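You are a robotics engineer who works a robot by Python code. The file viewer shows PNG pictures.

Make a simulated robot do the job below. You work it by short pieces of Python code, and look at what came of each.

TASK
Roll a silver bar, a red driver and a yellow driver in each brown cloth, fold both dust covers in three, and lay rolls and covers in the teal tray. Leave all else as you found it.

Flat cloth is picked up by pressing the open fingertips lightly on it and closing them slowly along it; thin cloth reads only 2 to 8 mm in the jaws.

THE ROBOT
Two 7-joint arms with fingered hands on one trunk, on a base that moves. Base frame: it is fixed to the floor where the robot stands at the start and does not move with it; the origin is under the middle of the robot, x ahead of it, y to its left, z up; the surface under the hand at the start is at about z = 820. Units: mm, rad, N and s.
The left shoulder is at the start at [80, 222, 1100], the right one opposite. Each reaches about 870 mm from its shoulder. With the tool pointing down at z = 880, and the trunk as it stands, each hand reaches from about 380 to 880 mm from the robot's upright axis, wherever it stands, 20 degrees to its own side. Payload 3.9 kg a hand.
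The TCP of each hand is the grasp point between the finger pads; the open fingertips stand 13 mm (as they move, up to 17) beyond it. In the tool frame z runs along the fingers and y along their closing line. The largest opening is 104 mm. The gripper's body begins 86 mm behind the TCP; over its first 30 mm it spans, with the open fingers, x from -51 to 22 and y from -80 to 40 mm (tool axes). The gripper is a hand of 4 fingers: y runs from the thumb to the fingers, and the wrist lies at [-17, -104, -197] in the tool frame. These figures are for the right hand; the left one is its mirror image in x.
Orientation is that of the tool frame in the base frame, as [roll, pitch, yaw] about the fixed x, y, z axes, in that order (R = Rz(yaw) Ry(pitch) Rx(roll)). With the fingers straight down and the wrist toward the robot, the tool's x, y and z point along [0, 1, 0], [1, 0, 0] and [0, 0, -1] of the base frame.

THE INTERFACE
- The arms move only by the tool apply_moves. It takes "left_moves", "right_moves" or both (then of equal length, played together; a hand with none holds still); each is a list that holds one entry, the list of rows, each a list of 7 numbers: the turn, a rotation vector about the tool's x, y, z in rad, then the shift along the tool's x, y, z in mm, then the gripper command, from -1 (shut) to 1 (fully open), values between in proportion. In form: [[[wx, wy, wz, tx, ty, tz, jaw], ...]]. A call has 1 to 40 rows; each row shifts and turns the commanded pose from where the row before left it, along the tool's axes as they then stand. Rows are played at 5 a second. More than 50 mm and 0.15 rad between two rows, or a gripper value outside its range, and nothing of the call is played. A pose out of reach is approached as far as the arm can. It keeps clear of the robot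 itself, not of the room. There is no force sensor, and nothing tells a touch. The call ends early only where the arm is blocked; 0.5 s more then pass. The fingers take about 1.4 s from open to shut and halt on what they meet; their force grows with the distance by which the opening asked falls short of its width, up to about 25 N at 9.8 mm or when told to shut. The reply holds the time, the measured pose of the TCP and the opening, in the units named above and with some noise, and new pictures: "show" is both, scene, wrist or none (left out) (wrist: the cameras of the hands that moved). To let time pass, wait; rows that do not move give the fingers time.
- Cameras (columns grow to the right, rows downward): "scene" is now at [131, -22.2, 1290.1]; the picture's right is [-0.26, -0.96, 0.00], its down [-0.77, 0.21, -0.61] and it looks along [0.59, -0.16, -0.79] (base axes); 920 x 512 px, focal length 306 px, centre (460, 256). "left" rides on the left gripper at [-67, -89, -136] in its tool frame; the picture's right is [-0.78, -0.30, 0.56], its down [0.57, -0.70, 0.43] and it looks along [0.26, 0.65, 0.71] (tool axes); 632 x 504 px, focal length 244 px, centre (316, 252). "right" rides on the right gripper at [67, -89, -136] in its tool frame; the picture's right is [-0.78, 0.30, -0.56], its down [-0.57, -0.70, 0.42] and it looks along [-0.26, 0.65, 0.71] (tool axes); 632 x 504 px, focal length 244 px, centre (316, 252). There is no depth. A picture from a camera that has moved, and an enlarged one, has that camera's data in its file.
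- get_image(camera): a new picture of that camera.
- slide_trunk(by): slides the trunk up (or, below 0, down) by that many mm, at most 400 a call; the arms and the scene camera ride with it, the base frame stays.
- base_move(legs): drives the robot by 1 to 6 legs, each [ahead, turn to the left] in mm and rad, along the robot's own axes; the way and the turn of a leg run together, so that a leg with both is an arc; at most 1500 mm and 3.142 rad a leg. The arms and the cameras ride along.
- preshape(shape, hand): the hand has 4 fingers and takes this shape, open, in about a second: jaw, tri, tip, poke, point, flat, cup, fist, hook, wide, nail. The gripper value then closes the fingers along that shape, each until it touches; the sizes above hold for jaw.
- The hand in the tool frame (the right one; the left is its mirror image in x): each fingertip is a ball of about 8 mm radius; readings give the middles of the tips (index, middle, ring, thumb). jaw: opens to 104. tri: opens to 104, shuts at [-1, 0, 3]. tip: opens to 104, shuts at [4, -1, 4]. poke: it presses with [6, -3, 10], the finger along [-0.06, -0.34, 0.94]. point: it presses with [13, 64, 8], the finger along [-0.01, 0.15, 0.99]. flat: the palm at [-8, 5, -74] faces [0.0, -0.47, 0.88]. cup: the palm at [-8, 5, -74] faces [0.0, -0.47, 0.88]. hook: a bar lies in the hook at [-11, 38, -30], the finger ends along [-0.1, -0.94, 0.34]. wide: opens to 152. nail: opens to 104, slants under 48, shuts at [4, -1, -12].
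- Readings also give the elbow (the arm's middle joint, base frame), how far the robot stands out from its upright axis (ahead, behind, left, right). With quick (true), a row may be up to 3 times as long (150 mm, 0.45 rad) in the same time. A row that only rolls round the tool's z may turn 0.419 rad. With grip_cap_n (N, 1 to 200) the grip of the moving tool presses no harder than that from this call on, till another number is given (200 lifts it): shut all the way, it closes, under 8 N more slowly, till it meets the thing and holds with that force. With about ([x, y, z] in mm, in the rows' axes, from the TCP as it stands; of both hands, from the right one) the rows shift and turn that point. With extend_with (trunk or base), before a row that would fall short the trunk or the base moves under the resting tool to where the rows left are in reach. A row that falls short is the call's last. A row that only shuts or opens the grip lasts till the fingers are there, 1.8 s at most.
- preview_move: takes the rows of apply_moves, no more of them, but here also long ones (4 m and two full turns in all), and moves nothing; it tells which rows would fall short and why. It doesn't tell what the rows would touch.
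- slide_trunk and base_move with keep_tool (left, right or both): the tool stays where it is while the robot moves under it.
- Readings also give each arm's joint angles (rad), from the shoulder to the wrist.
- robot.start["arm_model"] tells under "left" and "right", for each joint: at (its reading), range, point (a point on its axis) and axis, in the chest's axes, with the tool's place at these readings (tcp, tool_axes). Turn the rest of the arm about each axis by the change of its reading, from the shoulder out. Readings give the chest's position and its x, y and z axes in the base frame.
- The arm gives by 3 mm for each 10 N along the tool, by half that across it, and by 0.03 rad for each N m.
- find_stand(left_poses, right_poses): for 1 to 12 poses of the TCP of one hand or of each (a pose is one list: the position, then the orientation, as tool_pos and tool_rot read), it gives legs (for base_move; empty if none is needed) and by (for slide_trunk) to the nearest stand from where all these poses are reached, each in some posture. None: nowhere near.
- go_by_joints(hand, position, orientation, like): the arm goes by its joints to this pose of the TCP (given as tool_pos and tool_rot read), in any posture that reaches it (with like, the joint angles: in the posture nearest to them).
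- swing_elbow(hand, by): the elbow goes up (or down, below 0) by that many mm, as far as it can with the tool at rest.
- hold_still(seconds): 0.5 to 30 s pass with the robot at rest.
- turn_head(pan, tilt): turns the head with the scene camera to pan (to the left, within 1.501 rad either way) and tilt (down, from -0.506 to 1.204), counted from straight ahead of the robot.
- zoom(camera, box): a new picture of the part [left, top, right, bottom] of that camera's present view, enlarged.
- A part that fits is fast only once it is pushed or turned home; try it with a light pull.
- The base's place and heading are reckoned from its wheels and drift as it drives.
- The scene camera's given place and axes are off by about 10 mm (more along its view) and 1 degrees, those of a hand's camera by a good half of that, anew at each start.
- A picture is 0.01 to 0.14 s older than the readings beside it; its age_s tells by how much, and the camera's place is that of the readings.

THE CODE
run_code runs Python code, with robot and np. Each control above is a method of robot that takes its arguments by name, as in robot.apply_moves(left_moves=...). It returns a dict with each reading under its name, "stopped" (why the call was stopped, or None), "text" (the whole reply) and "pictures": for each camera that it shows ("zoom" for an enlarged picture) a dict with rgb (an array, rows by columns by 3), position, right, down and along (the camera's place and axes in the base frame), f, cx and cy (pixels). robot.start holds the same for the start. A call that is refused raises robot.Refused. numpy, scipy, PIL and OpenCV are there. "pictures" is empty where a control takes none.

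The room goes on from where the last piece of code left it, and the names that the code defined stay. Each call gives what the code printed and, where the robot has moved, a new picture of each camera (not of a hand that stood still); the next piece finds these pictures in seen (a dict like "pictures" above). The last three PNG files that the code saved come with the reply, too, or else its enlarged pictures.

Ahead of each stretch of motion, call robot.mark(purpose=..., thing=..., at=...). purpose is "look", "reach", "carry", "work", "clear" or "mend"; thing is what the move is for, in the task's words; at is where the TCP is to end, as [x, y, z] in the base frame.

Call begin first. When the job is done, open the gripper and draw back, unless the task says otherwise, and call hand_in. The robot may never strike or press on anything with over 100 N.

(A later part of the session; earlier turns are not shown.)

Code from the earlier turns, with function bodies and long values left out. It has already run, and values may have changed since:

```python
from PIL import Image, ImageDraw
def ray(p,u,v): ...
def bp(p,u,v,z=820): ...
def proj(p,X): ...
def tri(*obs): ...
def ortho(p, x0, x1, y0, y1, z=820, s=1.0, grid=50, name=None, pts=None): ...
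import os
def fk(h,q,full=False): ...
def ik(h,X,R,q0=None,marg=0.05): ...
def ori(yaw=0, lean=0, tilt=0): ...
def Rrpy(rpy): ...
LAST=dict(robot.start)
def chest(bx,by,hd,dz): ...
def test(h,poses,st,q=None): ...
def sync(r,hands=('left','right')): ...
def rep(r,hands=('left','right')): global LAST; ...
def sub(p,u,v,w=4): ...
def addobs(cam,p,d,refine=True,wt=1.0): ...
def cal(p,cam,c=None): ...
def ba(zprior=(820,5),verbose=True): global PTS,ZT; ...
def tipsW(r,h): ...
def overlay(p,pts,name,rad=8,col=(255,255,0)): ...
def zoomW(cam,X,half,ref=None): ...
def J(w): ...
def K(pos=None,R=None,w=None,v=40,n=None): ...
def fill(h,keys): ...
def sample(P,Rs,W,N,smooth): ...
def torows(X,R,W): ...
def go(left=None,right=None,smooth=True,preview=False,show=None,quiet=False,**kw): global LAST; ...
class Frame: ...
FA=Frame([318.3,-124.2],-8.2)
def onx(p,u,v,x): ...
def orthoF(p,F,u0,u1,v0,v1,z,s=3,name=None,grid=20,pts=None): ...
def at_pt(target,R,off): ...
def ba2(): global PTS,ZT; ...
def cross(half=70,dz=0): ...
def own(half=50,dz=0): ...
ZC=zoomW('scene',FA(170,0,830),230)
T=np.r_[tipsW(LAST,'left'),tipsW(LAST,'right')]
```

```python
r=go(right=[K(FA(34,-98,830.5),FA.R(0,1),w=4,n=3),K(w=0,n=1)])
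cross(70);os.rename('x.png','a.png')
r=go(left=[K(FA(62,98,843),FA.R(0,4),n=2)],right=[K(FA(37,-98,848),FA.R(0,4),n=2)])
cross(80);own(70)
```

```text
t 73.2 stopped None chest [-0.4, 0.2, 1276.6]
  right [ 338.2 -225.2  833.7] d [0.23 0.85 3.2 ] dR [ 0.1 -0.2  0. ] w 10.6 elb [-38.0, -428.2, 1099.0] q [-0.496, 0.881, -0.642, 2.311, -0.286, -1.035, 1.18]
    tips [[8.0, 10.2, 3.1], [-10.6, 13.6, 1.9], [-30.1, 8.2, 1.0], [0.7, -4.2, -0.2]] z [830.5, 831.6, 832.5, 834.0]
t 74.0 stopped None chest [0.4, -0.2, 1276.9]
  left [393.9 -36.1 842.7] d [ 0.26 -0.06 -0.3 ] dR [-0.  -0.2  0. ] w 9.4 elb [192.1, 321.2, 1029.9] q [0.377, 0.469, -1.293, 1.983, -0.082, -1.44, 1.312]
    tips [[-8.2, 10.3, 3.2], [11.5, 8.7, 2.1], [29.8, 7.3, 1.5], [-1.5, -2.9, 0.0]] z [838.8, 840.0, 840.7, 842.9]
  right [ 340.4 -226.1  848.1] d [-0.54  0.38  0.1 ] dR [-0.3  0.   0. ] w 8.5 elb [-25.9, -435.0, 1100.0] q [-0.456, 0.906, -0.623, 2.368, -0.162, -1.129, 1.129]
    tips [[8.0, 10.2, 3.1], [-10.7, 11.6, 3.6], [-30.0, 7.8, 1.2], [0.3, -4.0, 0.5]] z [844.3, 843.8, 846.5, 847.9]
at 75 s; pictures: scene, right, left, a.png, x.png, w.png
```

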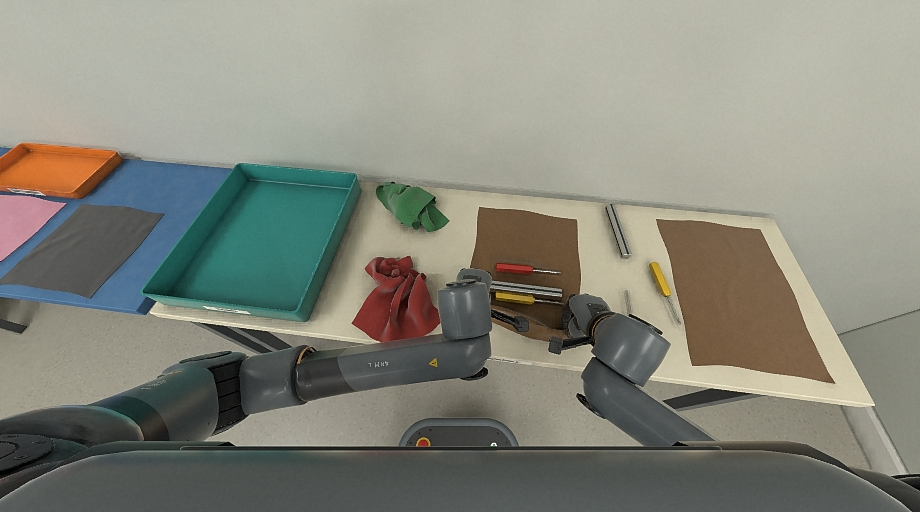

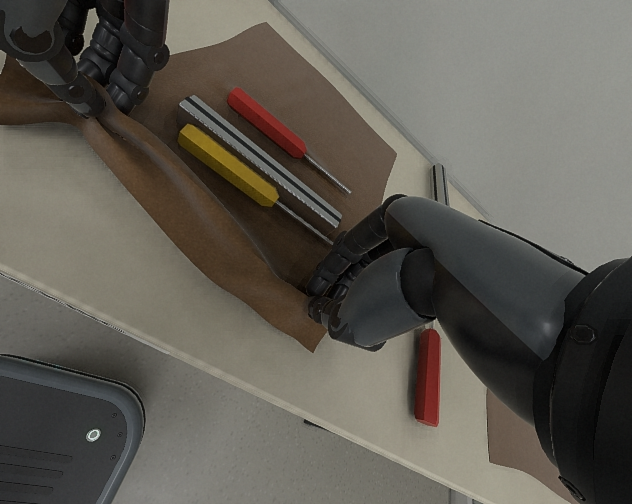

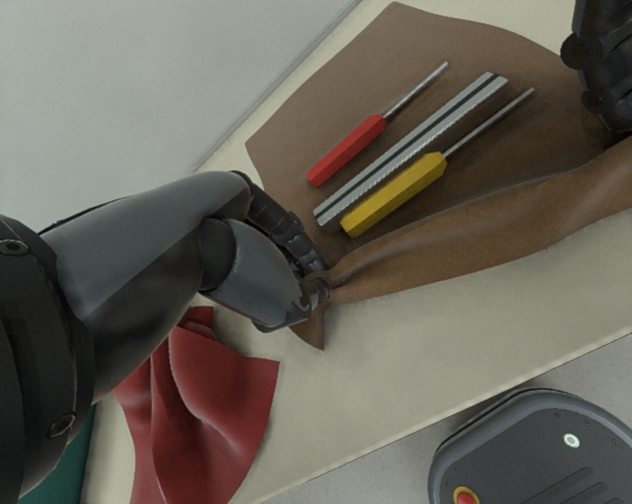

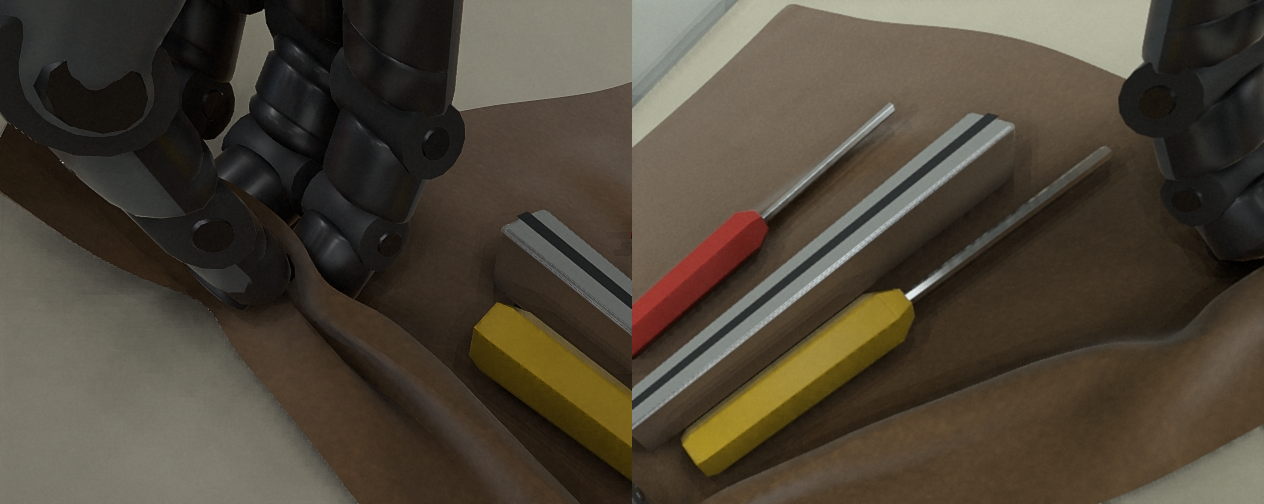

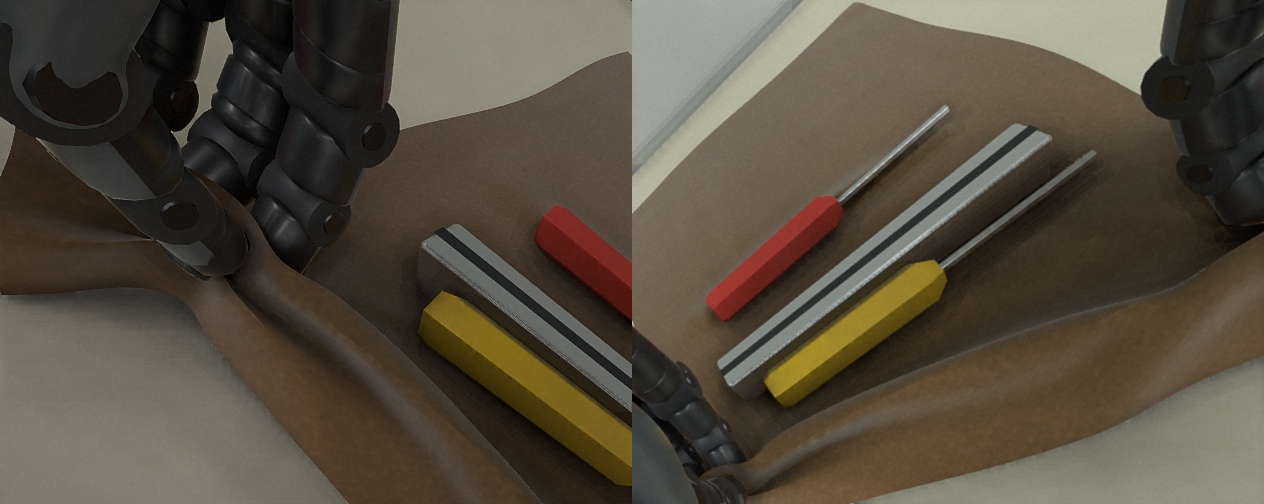

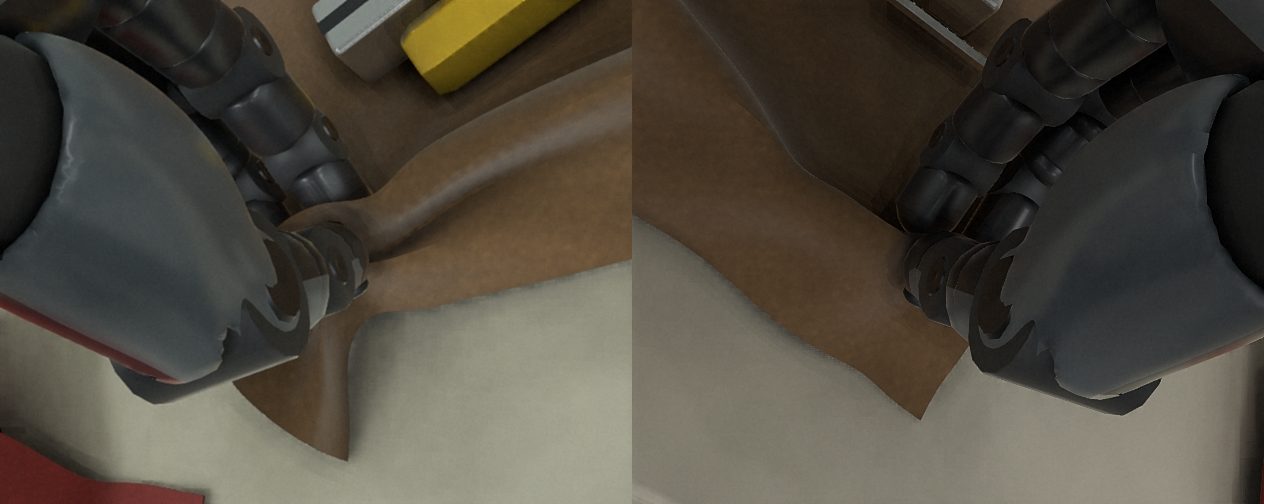

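```python
robot.mark(purpose='work',thing='brown cloth',at=FA(135,-95,868).tolist())
kl=[K(FA(74,96,858),FA.R(0,20),n=2),K(FA(94,93,868),FA.R(0,40),n=3),K(FA(114,90,866),FA.R(0,56),n=2)]
kr=[K(FA(58,-97,873),FA.R(0,20),n=2),K(FA(98,-96,888),FA.R(0,40),n=3),K(FA(132,-95,876),FA.R(0,56),n=2)]
for k in (kl,kr): k[0]['n']=3;k[2]['n']=3
r=go(left=kl,right=kr,preview=True)
if 'every row' in r['text']:
    r=go(left=kl,right=kr)
    cross(110)
```

```text
9 rows: every row is in reach
left fingertips at the last pose, as now bent (base frame): [[447.0, -60.0, 855.0], [449.0, -41.0, 857.0], [451.0, -22.0, 860.0], [442.0, -52.0, 868.0]]
right fingertips at the last pose, as now bent (base frame): [[439.0, -229.0, 867.0], [438.0, -248.0, 865.0], [435.0, -267.0, 870.0], [433.0, -236.0, 880.0]]
t 77.8 stopped None chest [-0.2, 0.1, 1277.0]
  left [444.3 -51.1 866.1] d [0.33 0.28 0.1 ] dR [-0.1  0.  -0. ] w 9.2 elb [316.1, 210.0, 1106.1] q [0.888, 0.171, -1.028, 1.236, 1.11, -1.744, 0.946]
    tips [[-8.2, 10.3, 3.2], [11.5, 8.7, 2.1], [29.8, 7.3, 1.5], [-0.9, -2.9, -0.4]] z [855.8, 857.7, 859.1, 868.7]
  right [ 435.5 -237.3  876. ] d [ 0.1  -0.24  0.  ] dR [ 0.1 -0.3 -0.2] w 7.4 elb [214.9, -412.0, 1105.1] q [0.456, 0.824, -0.646, 1.703, 1.169, -1.796, 0.831]
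    tips [[8.0, 10.2, 3.1], [-10.7, 11.6, 3.6], [-29.5, 6.9, -0.4], [-0.3, -3.6, 0.0]] z [865.8, 864.4, 870.5, 879.0]
at 78 s; pictures: scene, right, left, x.png
```

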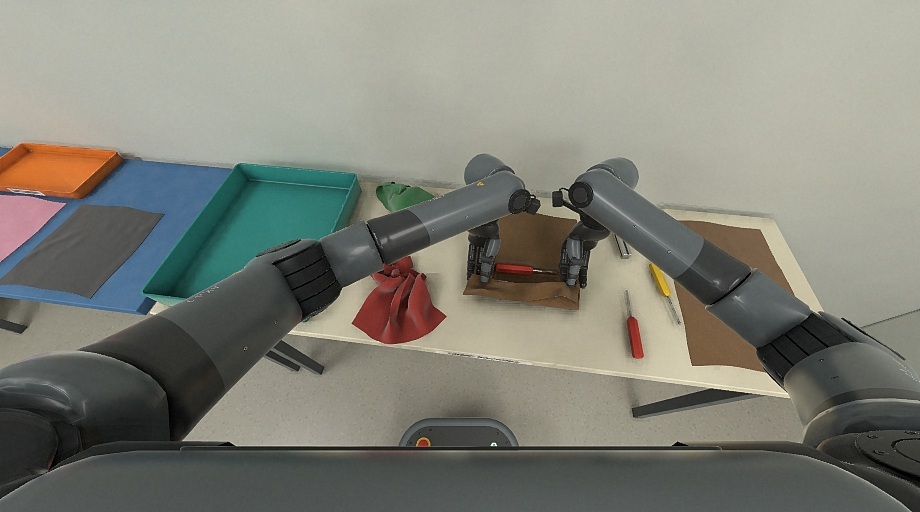

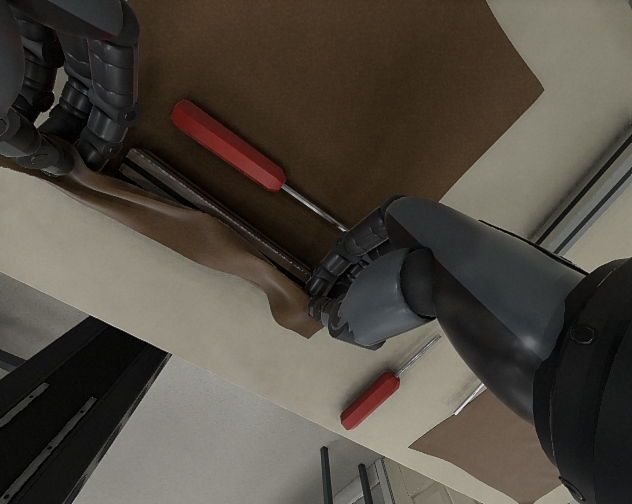

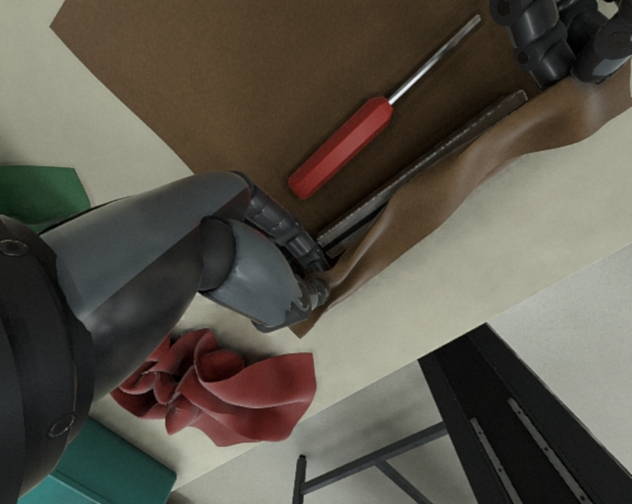

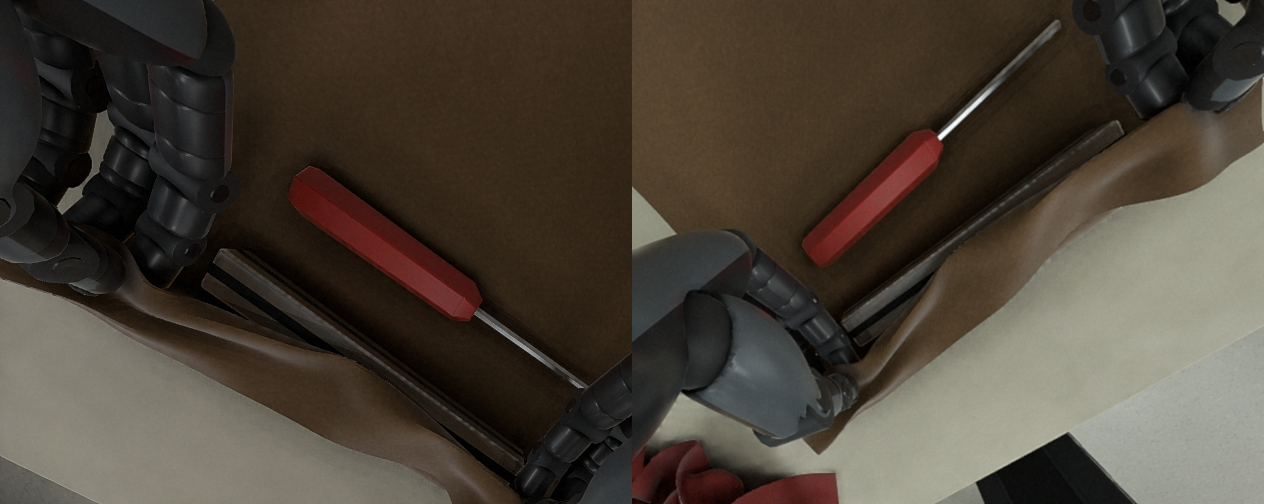

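```python
ZC=zoomW('scene',FA(140,0,850),110);Image.fromarray(ZC['rgb']).save('a.png')
ZD=zoomW('scene',FA(200,0,830),210)
T=np.r_[tipsW(LAST,'left'),tipsW(LAST,'right')]
orthoF(ZD,FA,40,400,-170,170,ZT+3,s=2.2,name='b.png',pts=T)
```

```text
at 78 s; pictures: a.png, b.png
```

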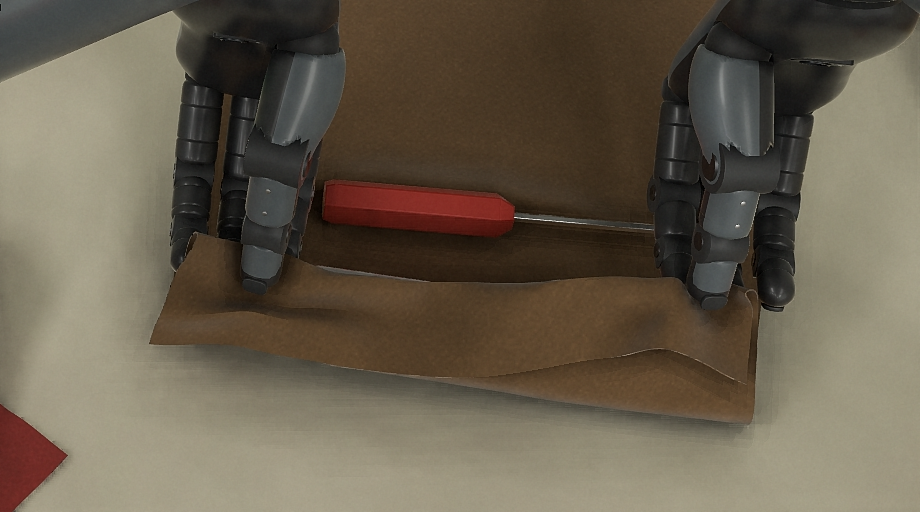

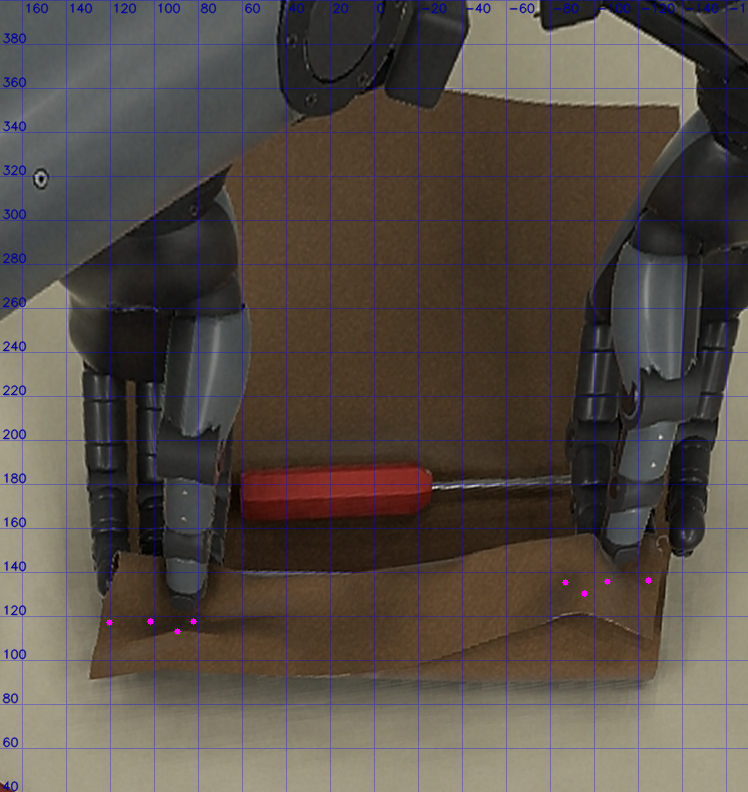

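```python
r=go(left=[K(FA(134,89,854),FA.R(0,54),n=3)],right=[K(FA(153,-96,862),FA.R(0,54),n=3)])
ZC=zoomW('scene',FA(140,0,850),110);Image.fromarray(ZC['rgb']).save('a.png')
cross(110)
```

```text
t 79.5 stopped None chest [0.1, 0.1, 1276.7]
  left [463.5 -54.6 854.1] d [-0.12  0.62  0.1 ] dR [-0.2 -0.1 -0.2] w 6.0 elb [325.0, 201.0, 1118.9] q [0.953, 0.157, -1.094, 1.136, 1.152, -1.651, 0.911]
    tips [[-8.2, 10.3, 3.2], [11.0, 9.0, 2.5], [30.2, 5.4, 0.9], [-0.7, -2.9, -0.1]] z [843.9, 845.3, 849.1, 856.5]
  right [ 455.5 -240.2  863.3] d [-0.54  0.84  1.3 ] dR [-0.1 -0.2 -0.2] w 7.4 elb [225.0, -403.1, 1104.1] q [0.494, 0.794, -0.674, 1.62, 1.131, -1.752, 0.792]
    tips [[8.0, 10.2, 3.1], [-10.7, 11.6, 3.6], [-29.5, 6.9, -0.4], [-0.3, -3.6, 0.0]] z [853.2, 851.8, 858.0, 866.2]
at 83 s; pictures: scene, right, left, a.png, x.png
```

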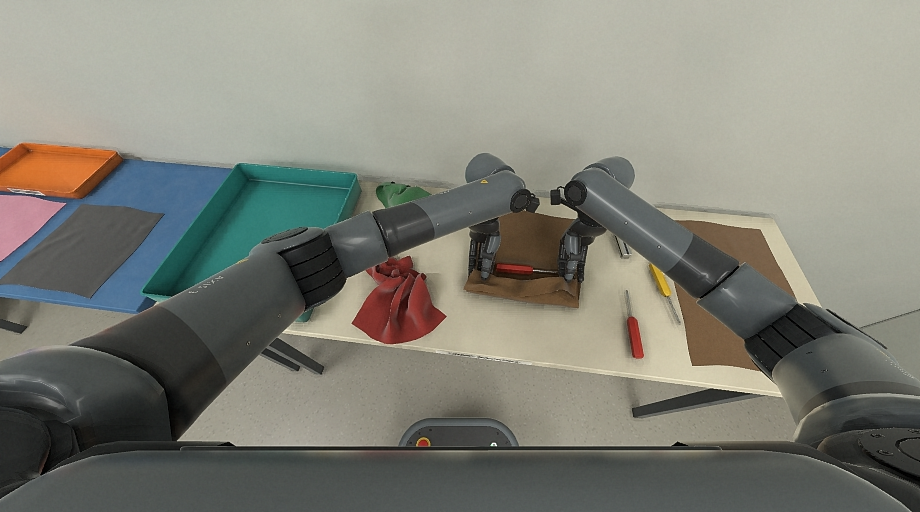

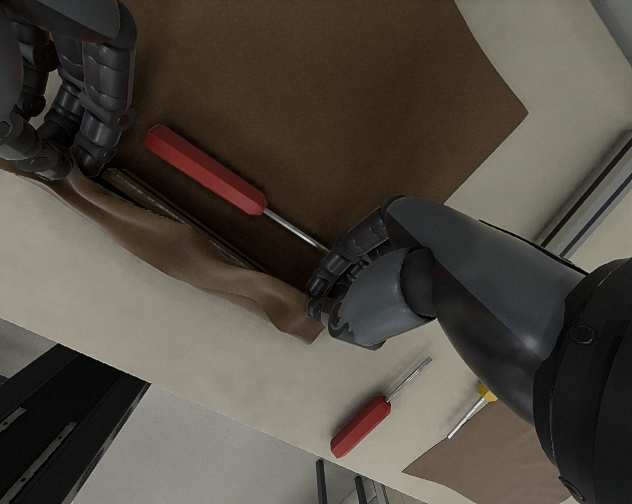

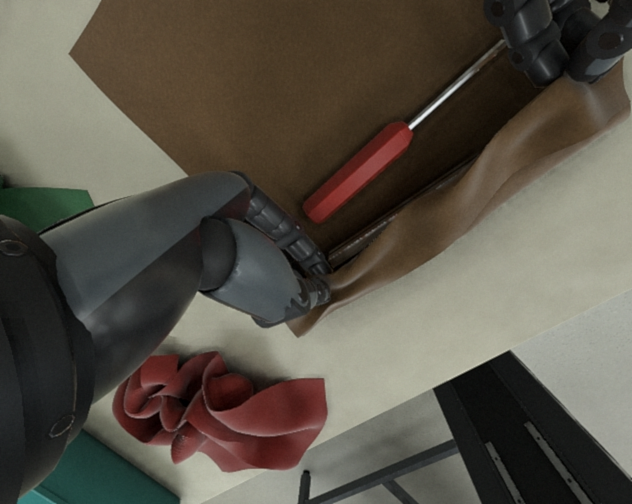

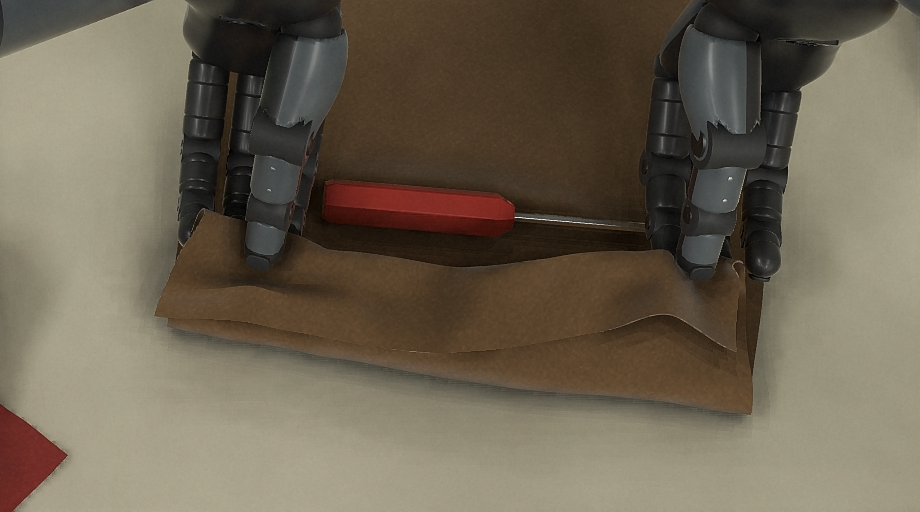

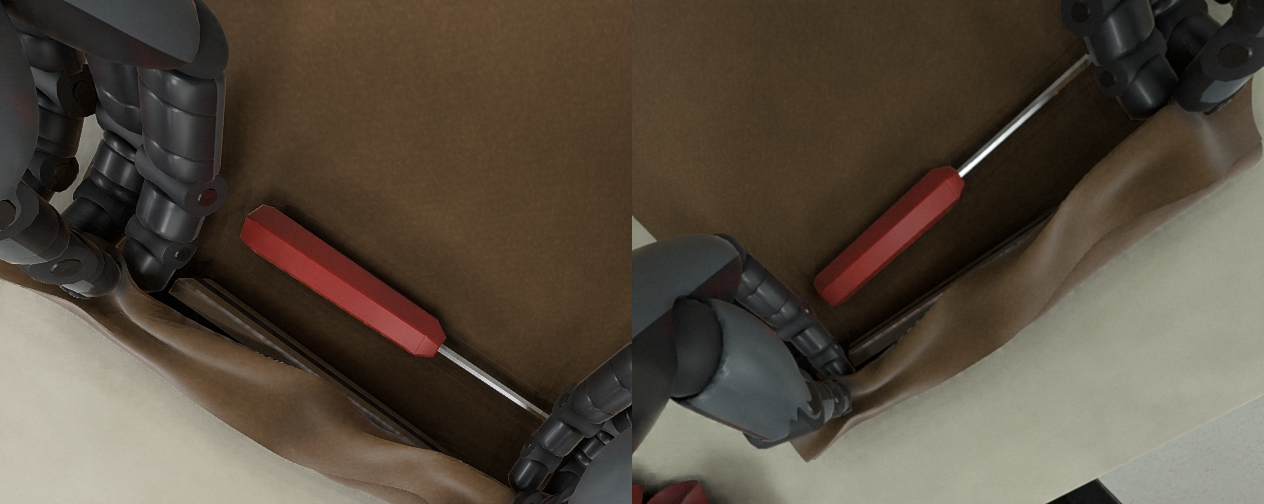

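```python
robot.mark(purpose='clear',thing='brown cloth',at=FA(185,-110,905).tolist())
r=go(left=[K(FA(136,90,866),FA.R(0,50),34,n=3),K(FA(165,100,890),FA.R(0,30),50,n=3)],right=[K(FA(155,-97,874),FA.R(0,50),34,n=3),K(FA(180,-108,897),FA.R(0,30),50,n=3)])
ZC=zoomW('scene',FA(140,0,850),110);Image.fromarray(ZC['rgb']).save('a.png')
```

```text
t 86.2 stopped None chest [0.3, 0.1, 1276.7]
  left [495.8 -48.9 890.2] d [-0.08 -0.14  0.2 ] dR [-0.2  0.1 -0.2] w 48.3 elb [319.2, 264.9, 1115.0] q [0.885, 0.365, -1.124, 1.581, 0.84, -1.536, 1.11]
    tips [[-10.3, 31.4, 3.8], [10.9, 33.2, 4.2], [31.5, 33.2, 0.8], [0.4, -32.7, 3.5]] z [871.2, 869.9, 872.7, 903.6]
  right [ 479.8 -256.   898.1] d [-1.26  0.77  1.1 ] dR [-0.  -0.1 -0.1] w 49.5 elb [176.1, -444.1, 1117.0] q [0.325, 0.956, -0.585, 1.967, 0.873, -1.534, 0.897]
    tips [[10.1, 32.9, 4.2], [-10.7, 31.7, 3.8], [-32.1, 32.8, -0.6], [0.2, -33.9, 2.8]] z [878.1, 879.0, 882.3, 912.6]
at 86 s; pictures: scene, right, left, a.png
```

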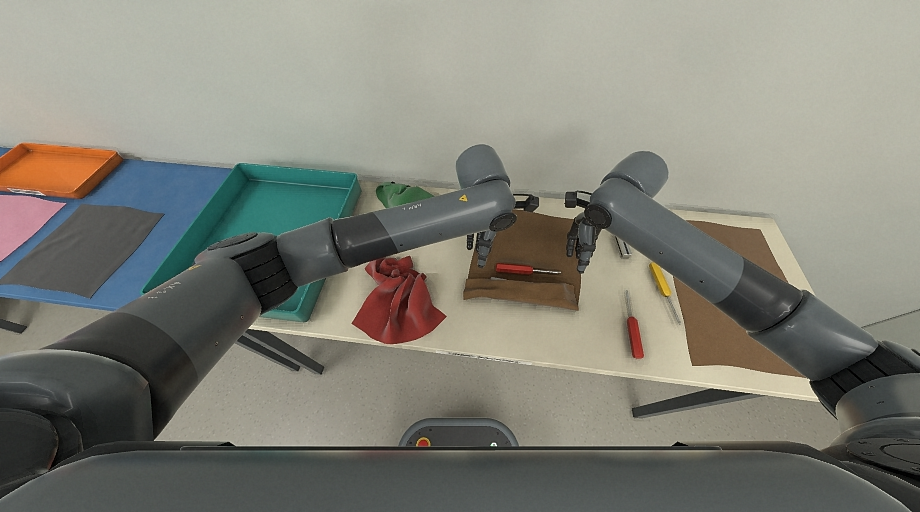

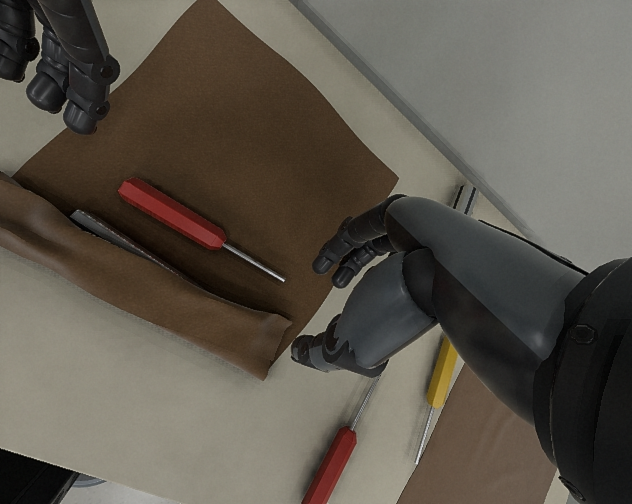

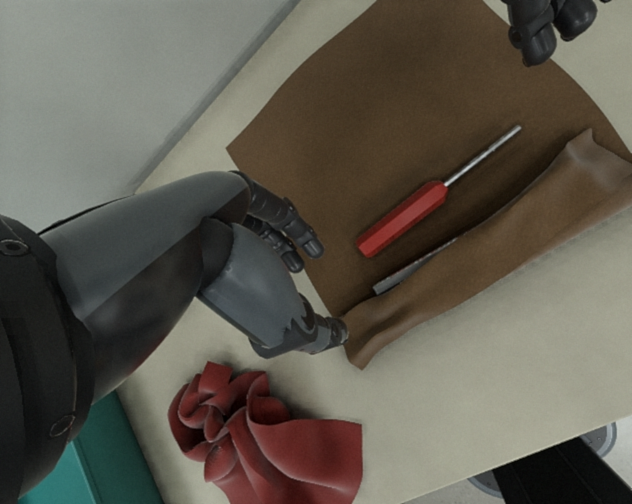

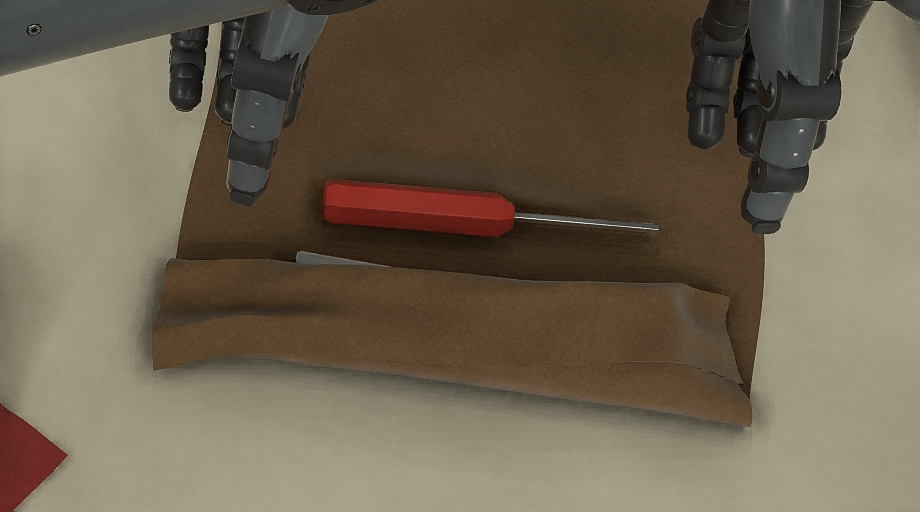

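```python
ZLa=zoomW('scene',FA(110,95,835),50);ZRa=zoomW('scene',FA(110,-95,835),50)
Image.fromarray(np.vstack([ZLa['rgb'],ZRa['rgb']])).save('a.png')
ZLb=zoomW('left',FA(110,90,835),70);ZRb=zoomW('right',FA(110,-95,835),70)
Image.fromarray(np.hstack([ZLb['rgb'],ZRb['rgb']])).save('b.png')
ZLc=zoomW('right',FA(110,90,835),70);ZRc=zoomW('left',FA(110,-95,835),70)
Image.fromarray(np.hstack([ZLc['rgb'],ZRc['rgb']])).save('c.png')
```

```text
at 86 s; pictures: a.png, b.png, c.png
```

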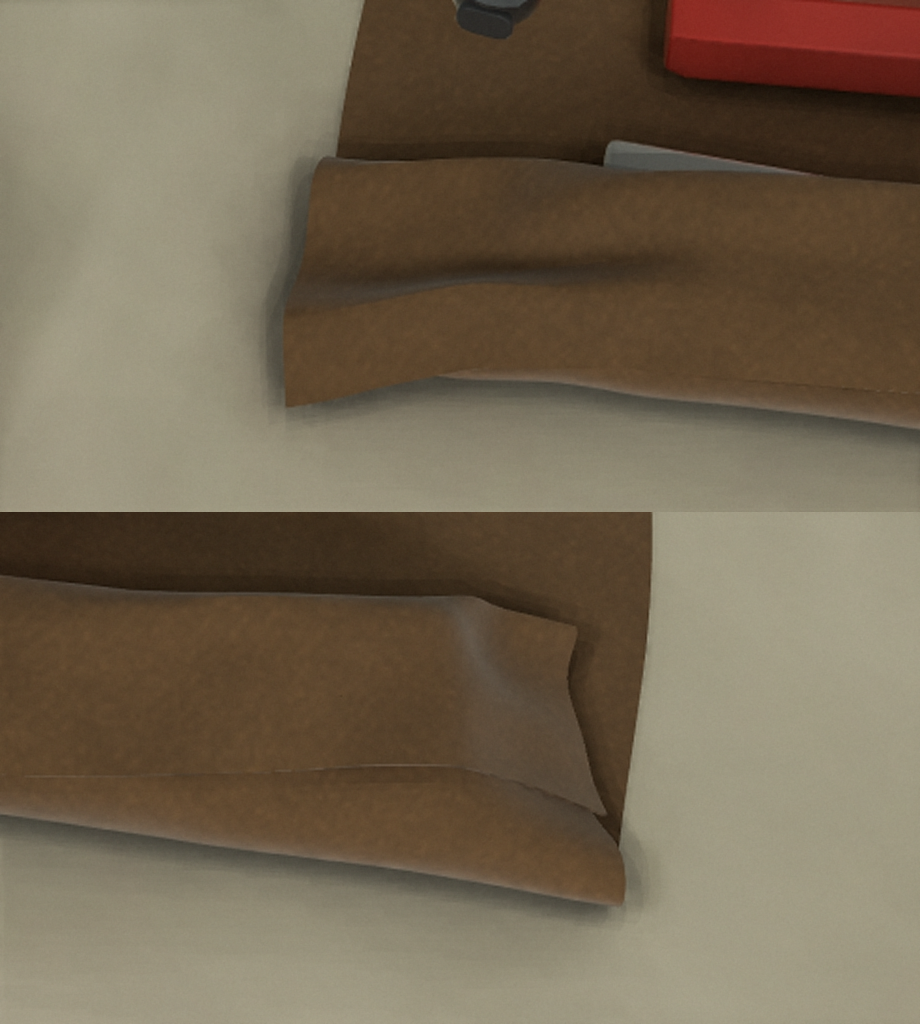

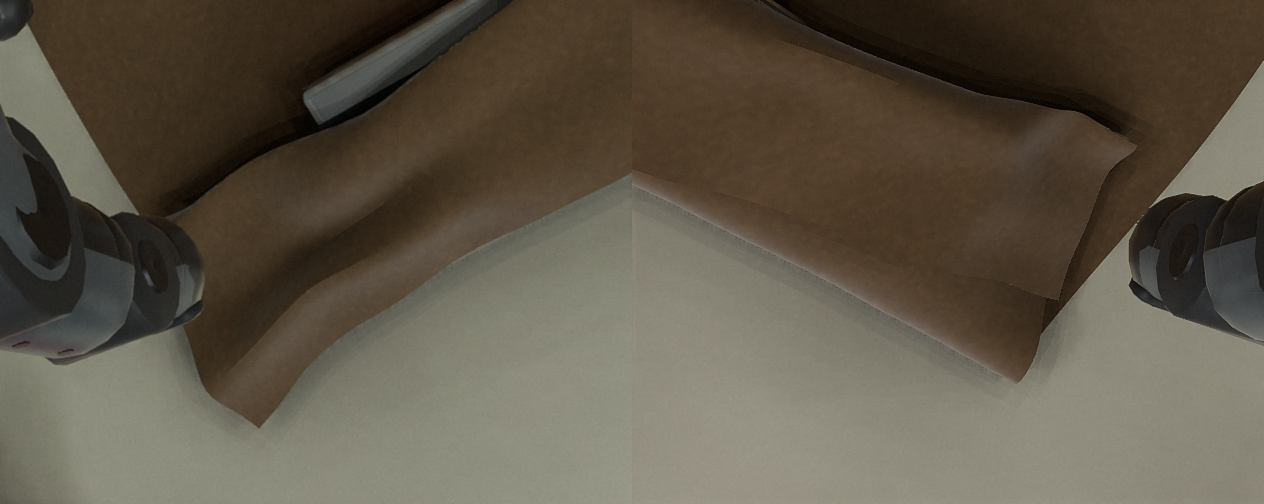

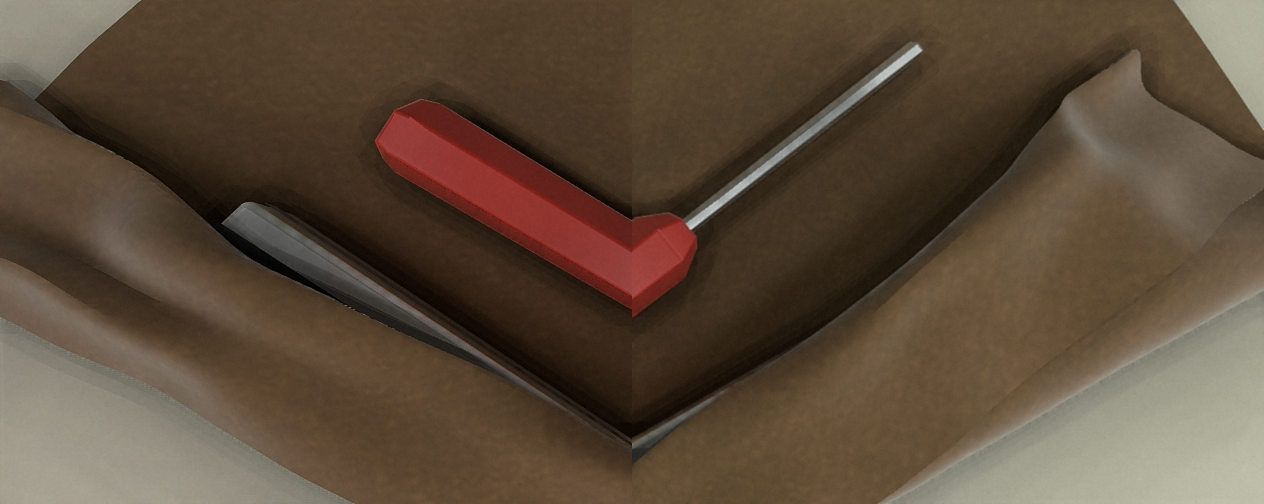

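```python
robot.mark(purpose='reach',thing='brown cloth',at=FA(315,-102,833).tolist())
kl=[K(FA(260,98,885),FA.R(0,10),n=3),K(FA(314,96,848),FA.R(0,0.5),48,n=3)]
kr=[K(FA(265,-106,890),FA.R(0,10),n=3),K(FA(313,-104,852),FA.R(0,-0.2),48,n=3)]
r=go(left=kl,right=kr)
T=np.r_[tipsW(LAST,'left'),tipsW(LAST,'right')]
a=orthoF(cal(seen['left'],'left'),FA,220,440,-170,170,ZT-2,s=2.5,name='a.png',pts=T)
a=orthoF(cal(seen['right'],'right'),FA,220,440,-170,170,ZT+2,s=2.5,name='b.png',pts=T)
```

```text
t 87.9 stopped None chest [0.4, -0.1, 1277.7]
  left [642.9 -74.2 847.9] d [ 0.12 -0.23 -0.1 ] dR [ 0.2  0.1 -0.4] w 48.3 elb [323.1, 218.9, 1116.9] q [0.942, 0.222, -1.276, 1.131, 0.386, -0.995, 1.203]
    tips [[-10.3, 31.4, 3.8], [10.5, 31.9, 4.2], [31.3, 31.8, 0.6], [0.4, -32.7, 3.5]] z [843.7, 843.4, 847.1, 844.7]
  right [ 612.4 -271.1  852.9] d [-0.87  0.68  0.9 ] dR [ 0.   0.2 -0.1] w 48.3 elb [187.8, -410.0, 1086.1] q [0.346, 0.801, -0.693, 1.653, 0.321, -1.004, 0.962]
    tips [[10.0, 32.5, 3.6], [-10.7, 31.7, 3.8], [-32.2, 31.9, 0.1], [0.2, -33.2, 3.0]] z [849.3, 849.1, 852.8, 849.9]
at 88 s; pictures: scene, right, left, a.png, b.png
```

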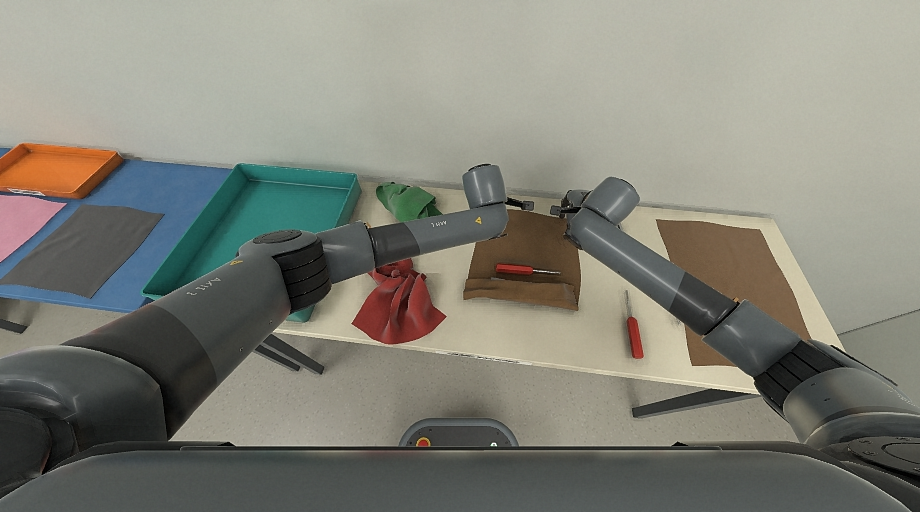

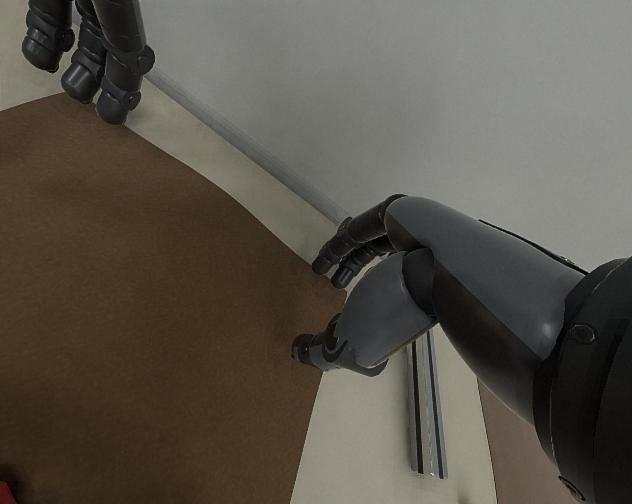

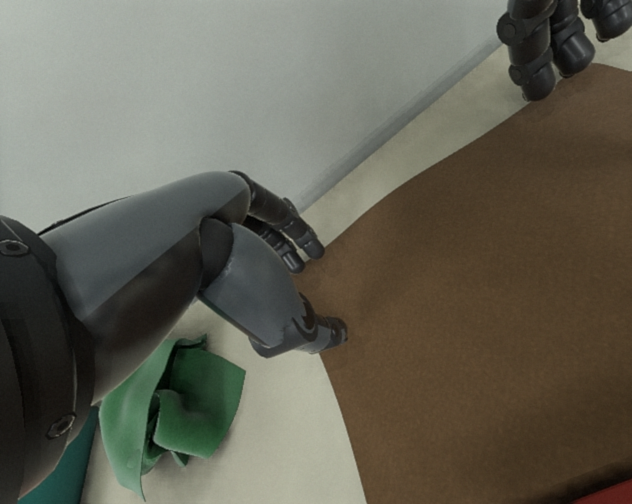

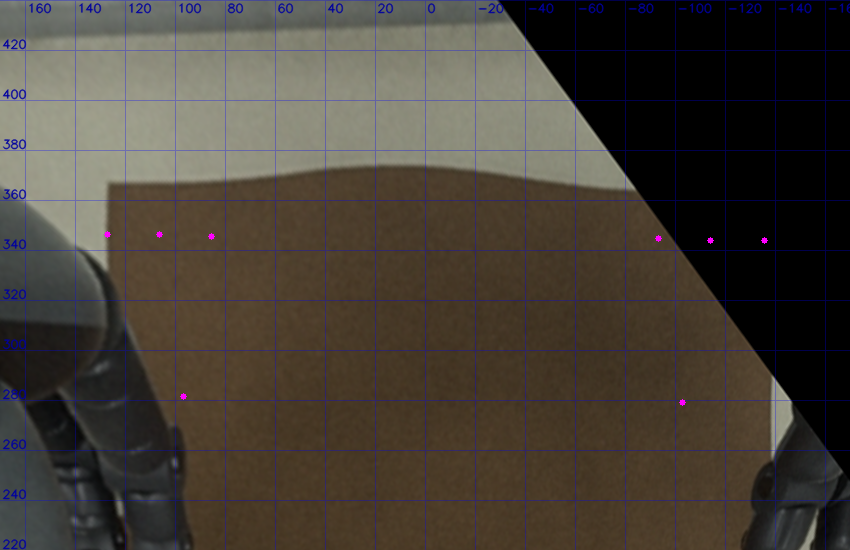

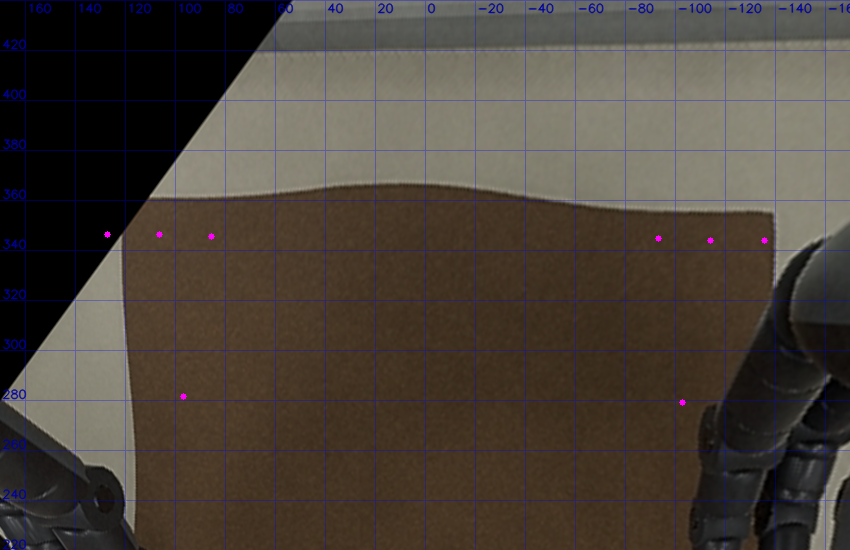

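```python
a=orthoF(cal(seen['left'],'left'),FA,260,440,-170,170,ZT-1,s=2.5,name='a.png',pts=T)
a=orthoF(cal(seen['right'],'right'),FA,260,440,-170,170,ZT+2,s=2.5,name='b.png',pts=T)
```

```text
at 88 s; pictures: a.png, b.png
```

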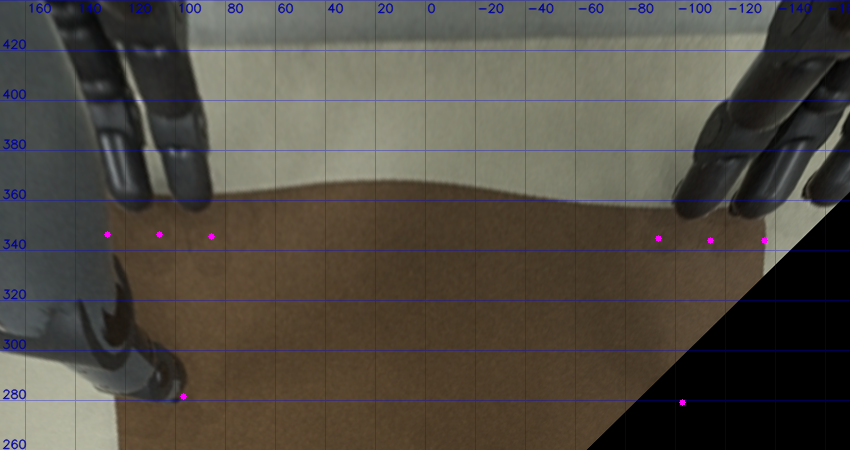

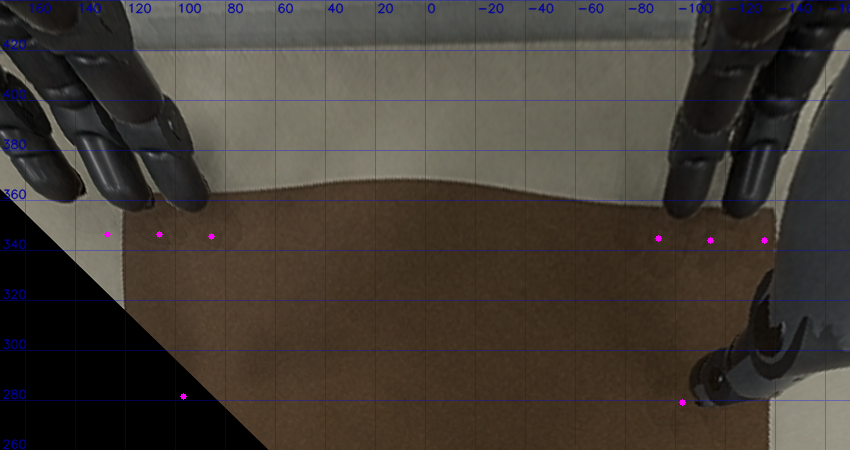

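```python
r=go(left=[K(FA(322,96,835),n=2),K(FA(322,96,827),n=2)],right=[K(FA(318,-104,839),n=2),K(FA(318,-104,831),n=2)])
```

```text
t 89.1 stopped None chest [-1.9, 0.4, 1277.6]
  left [651.3 -75.5 830.9] d [ 0.6  -0.39  3.9 ] dR [ 0.  -0.5 -0.3] w 48.5 elb [321.0, 203.1, 1113.9] q [0.946, 0.164, -1.29, 1.004, 0.379, -0.918, 1.199]
    tips [[-10.3, 31.4, 3.8], [10.5, 31.9, 4.2], [31.3, 31.8, 0.6], [0.4, -32.7, 3.5]] z [827.1, 826.7, 830.3, 827.4]
  right [ 617.2 -270.9  836.3] d [-1.02  1.59  5.3 ] dR [ 0.1 -0.3 -0.1] w 48.3 elb [190.8, -402.2, 1081.1] q [0.353, 0.766, -0.707, 1.58, 0.293, -0.951, 0.962]
    tips [[10.0, 32.5, 3.6], [-10.7, 31.7, 3.8], [-32.2, 31.9, 0.1], [0.2, -33.2, 3.0]] z [833.0, 832.8, 836.4, 833.0]
at 89 s; pictures: scene, right, left
```

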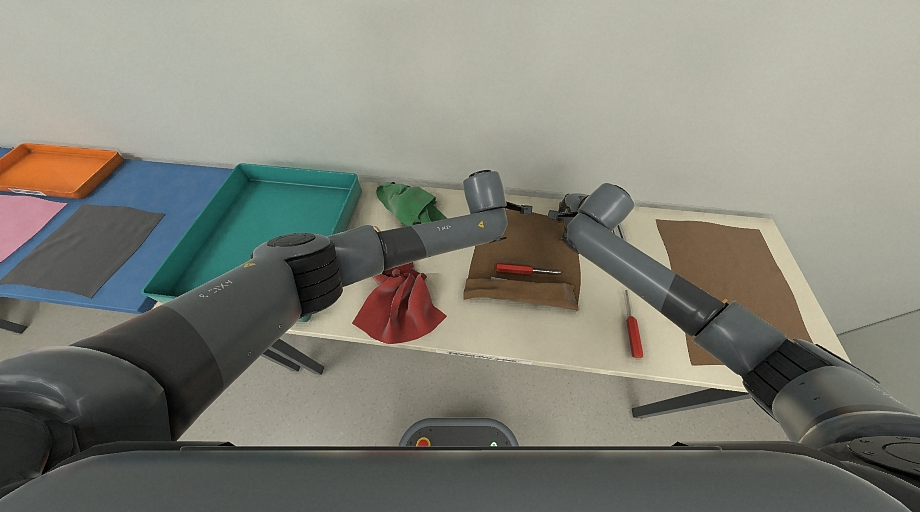

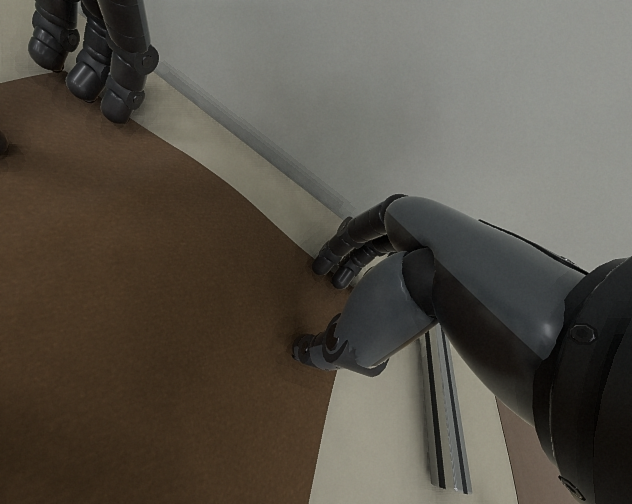

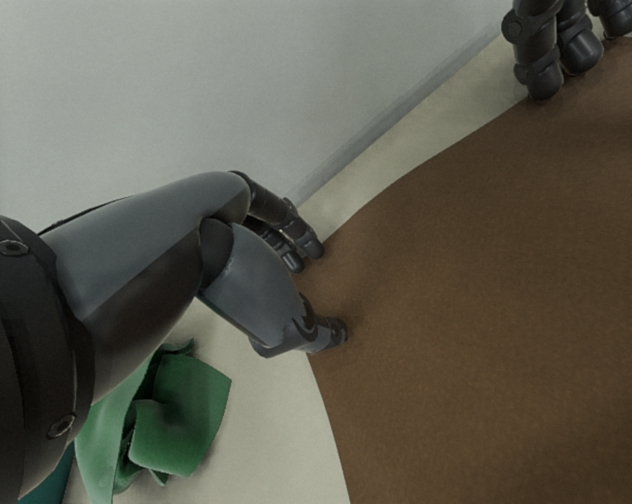

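```python
robot.mark(purpose='work',thing='brown cloth',at=FA(296,-104,832).tolist())
r=go(left=[K(FA(322,96,827.5),FA.R(0,1.4),n=1),K(FA(309,96,827.5),w=23,n=5)],right=[K(FA(318,-104,832),FA.R(0,.5),n=1),K(FA(305,-104,832),w=23,n=5)],smooth=False)
cross(80);own(70)
```

```text
t 90.8 stopped None chest [-0.7, 0.1, 1276.4]
  left [638.2 -74.4 830.1] d [ 0.37 -1.15  2.6 ] dR [-0.2 -0.4 -0.2] w 22.8 elb [317.9, 214.1, 1109.0] q [0.92, 0.199, -1.281, 1.087, 0.37, -0.962, 1.21]
    tips [[-7.8, 15.2, 2.1], [11.4, 19.2, 2.4], [31.1, 17.9, 1.2], [-0.9, -11.1, 0.9]] z [827.8, 827.3, 828.5, 829.4]
  right [ 605.4 -269.1  835.7] d [0.05 1.54 3.7 ] dR [ 0.1 -0.3  0. ] w 21.2 elb [184.1, -409.8, 1082.0] q [0.332, 0.798, -0.717, 1.634, 0.297, -0.97, 0.986]
    tips [[7.8, 16.3, 3.2], [-10.9, 19.1, 2.6], [-31.2, 18.6, 0.4], [0.3, -14.0, 1.7]] z [832.5, 833.0, 835.2, 834.1]
at 91 s; pictures: scene, right, left, x.png, w.png
```

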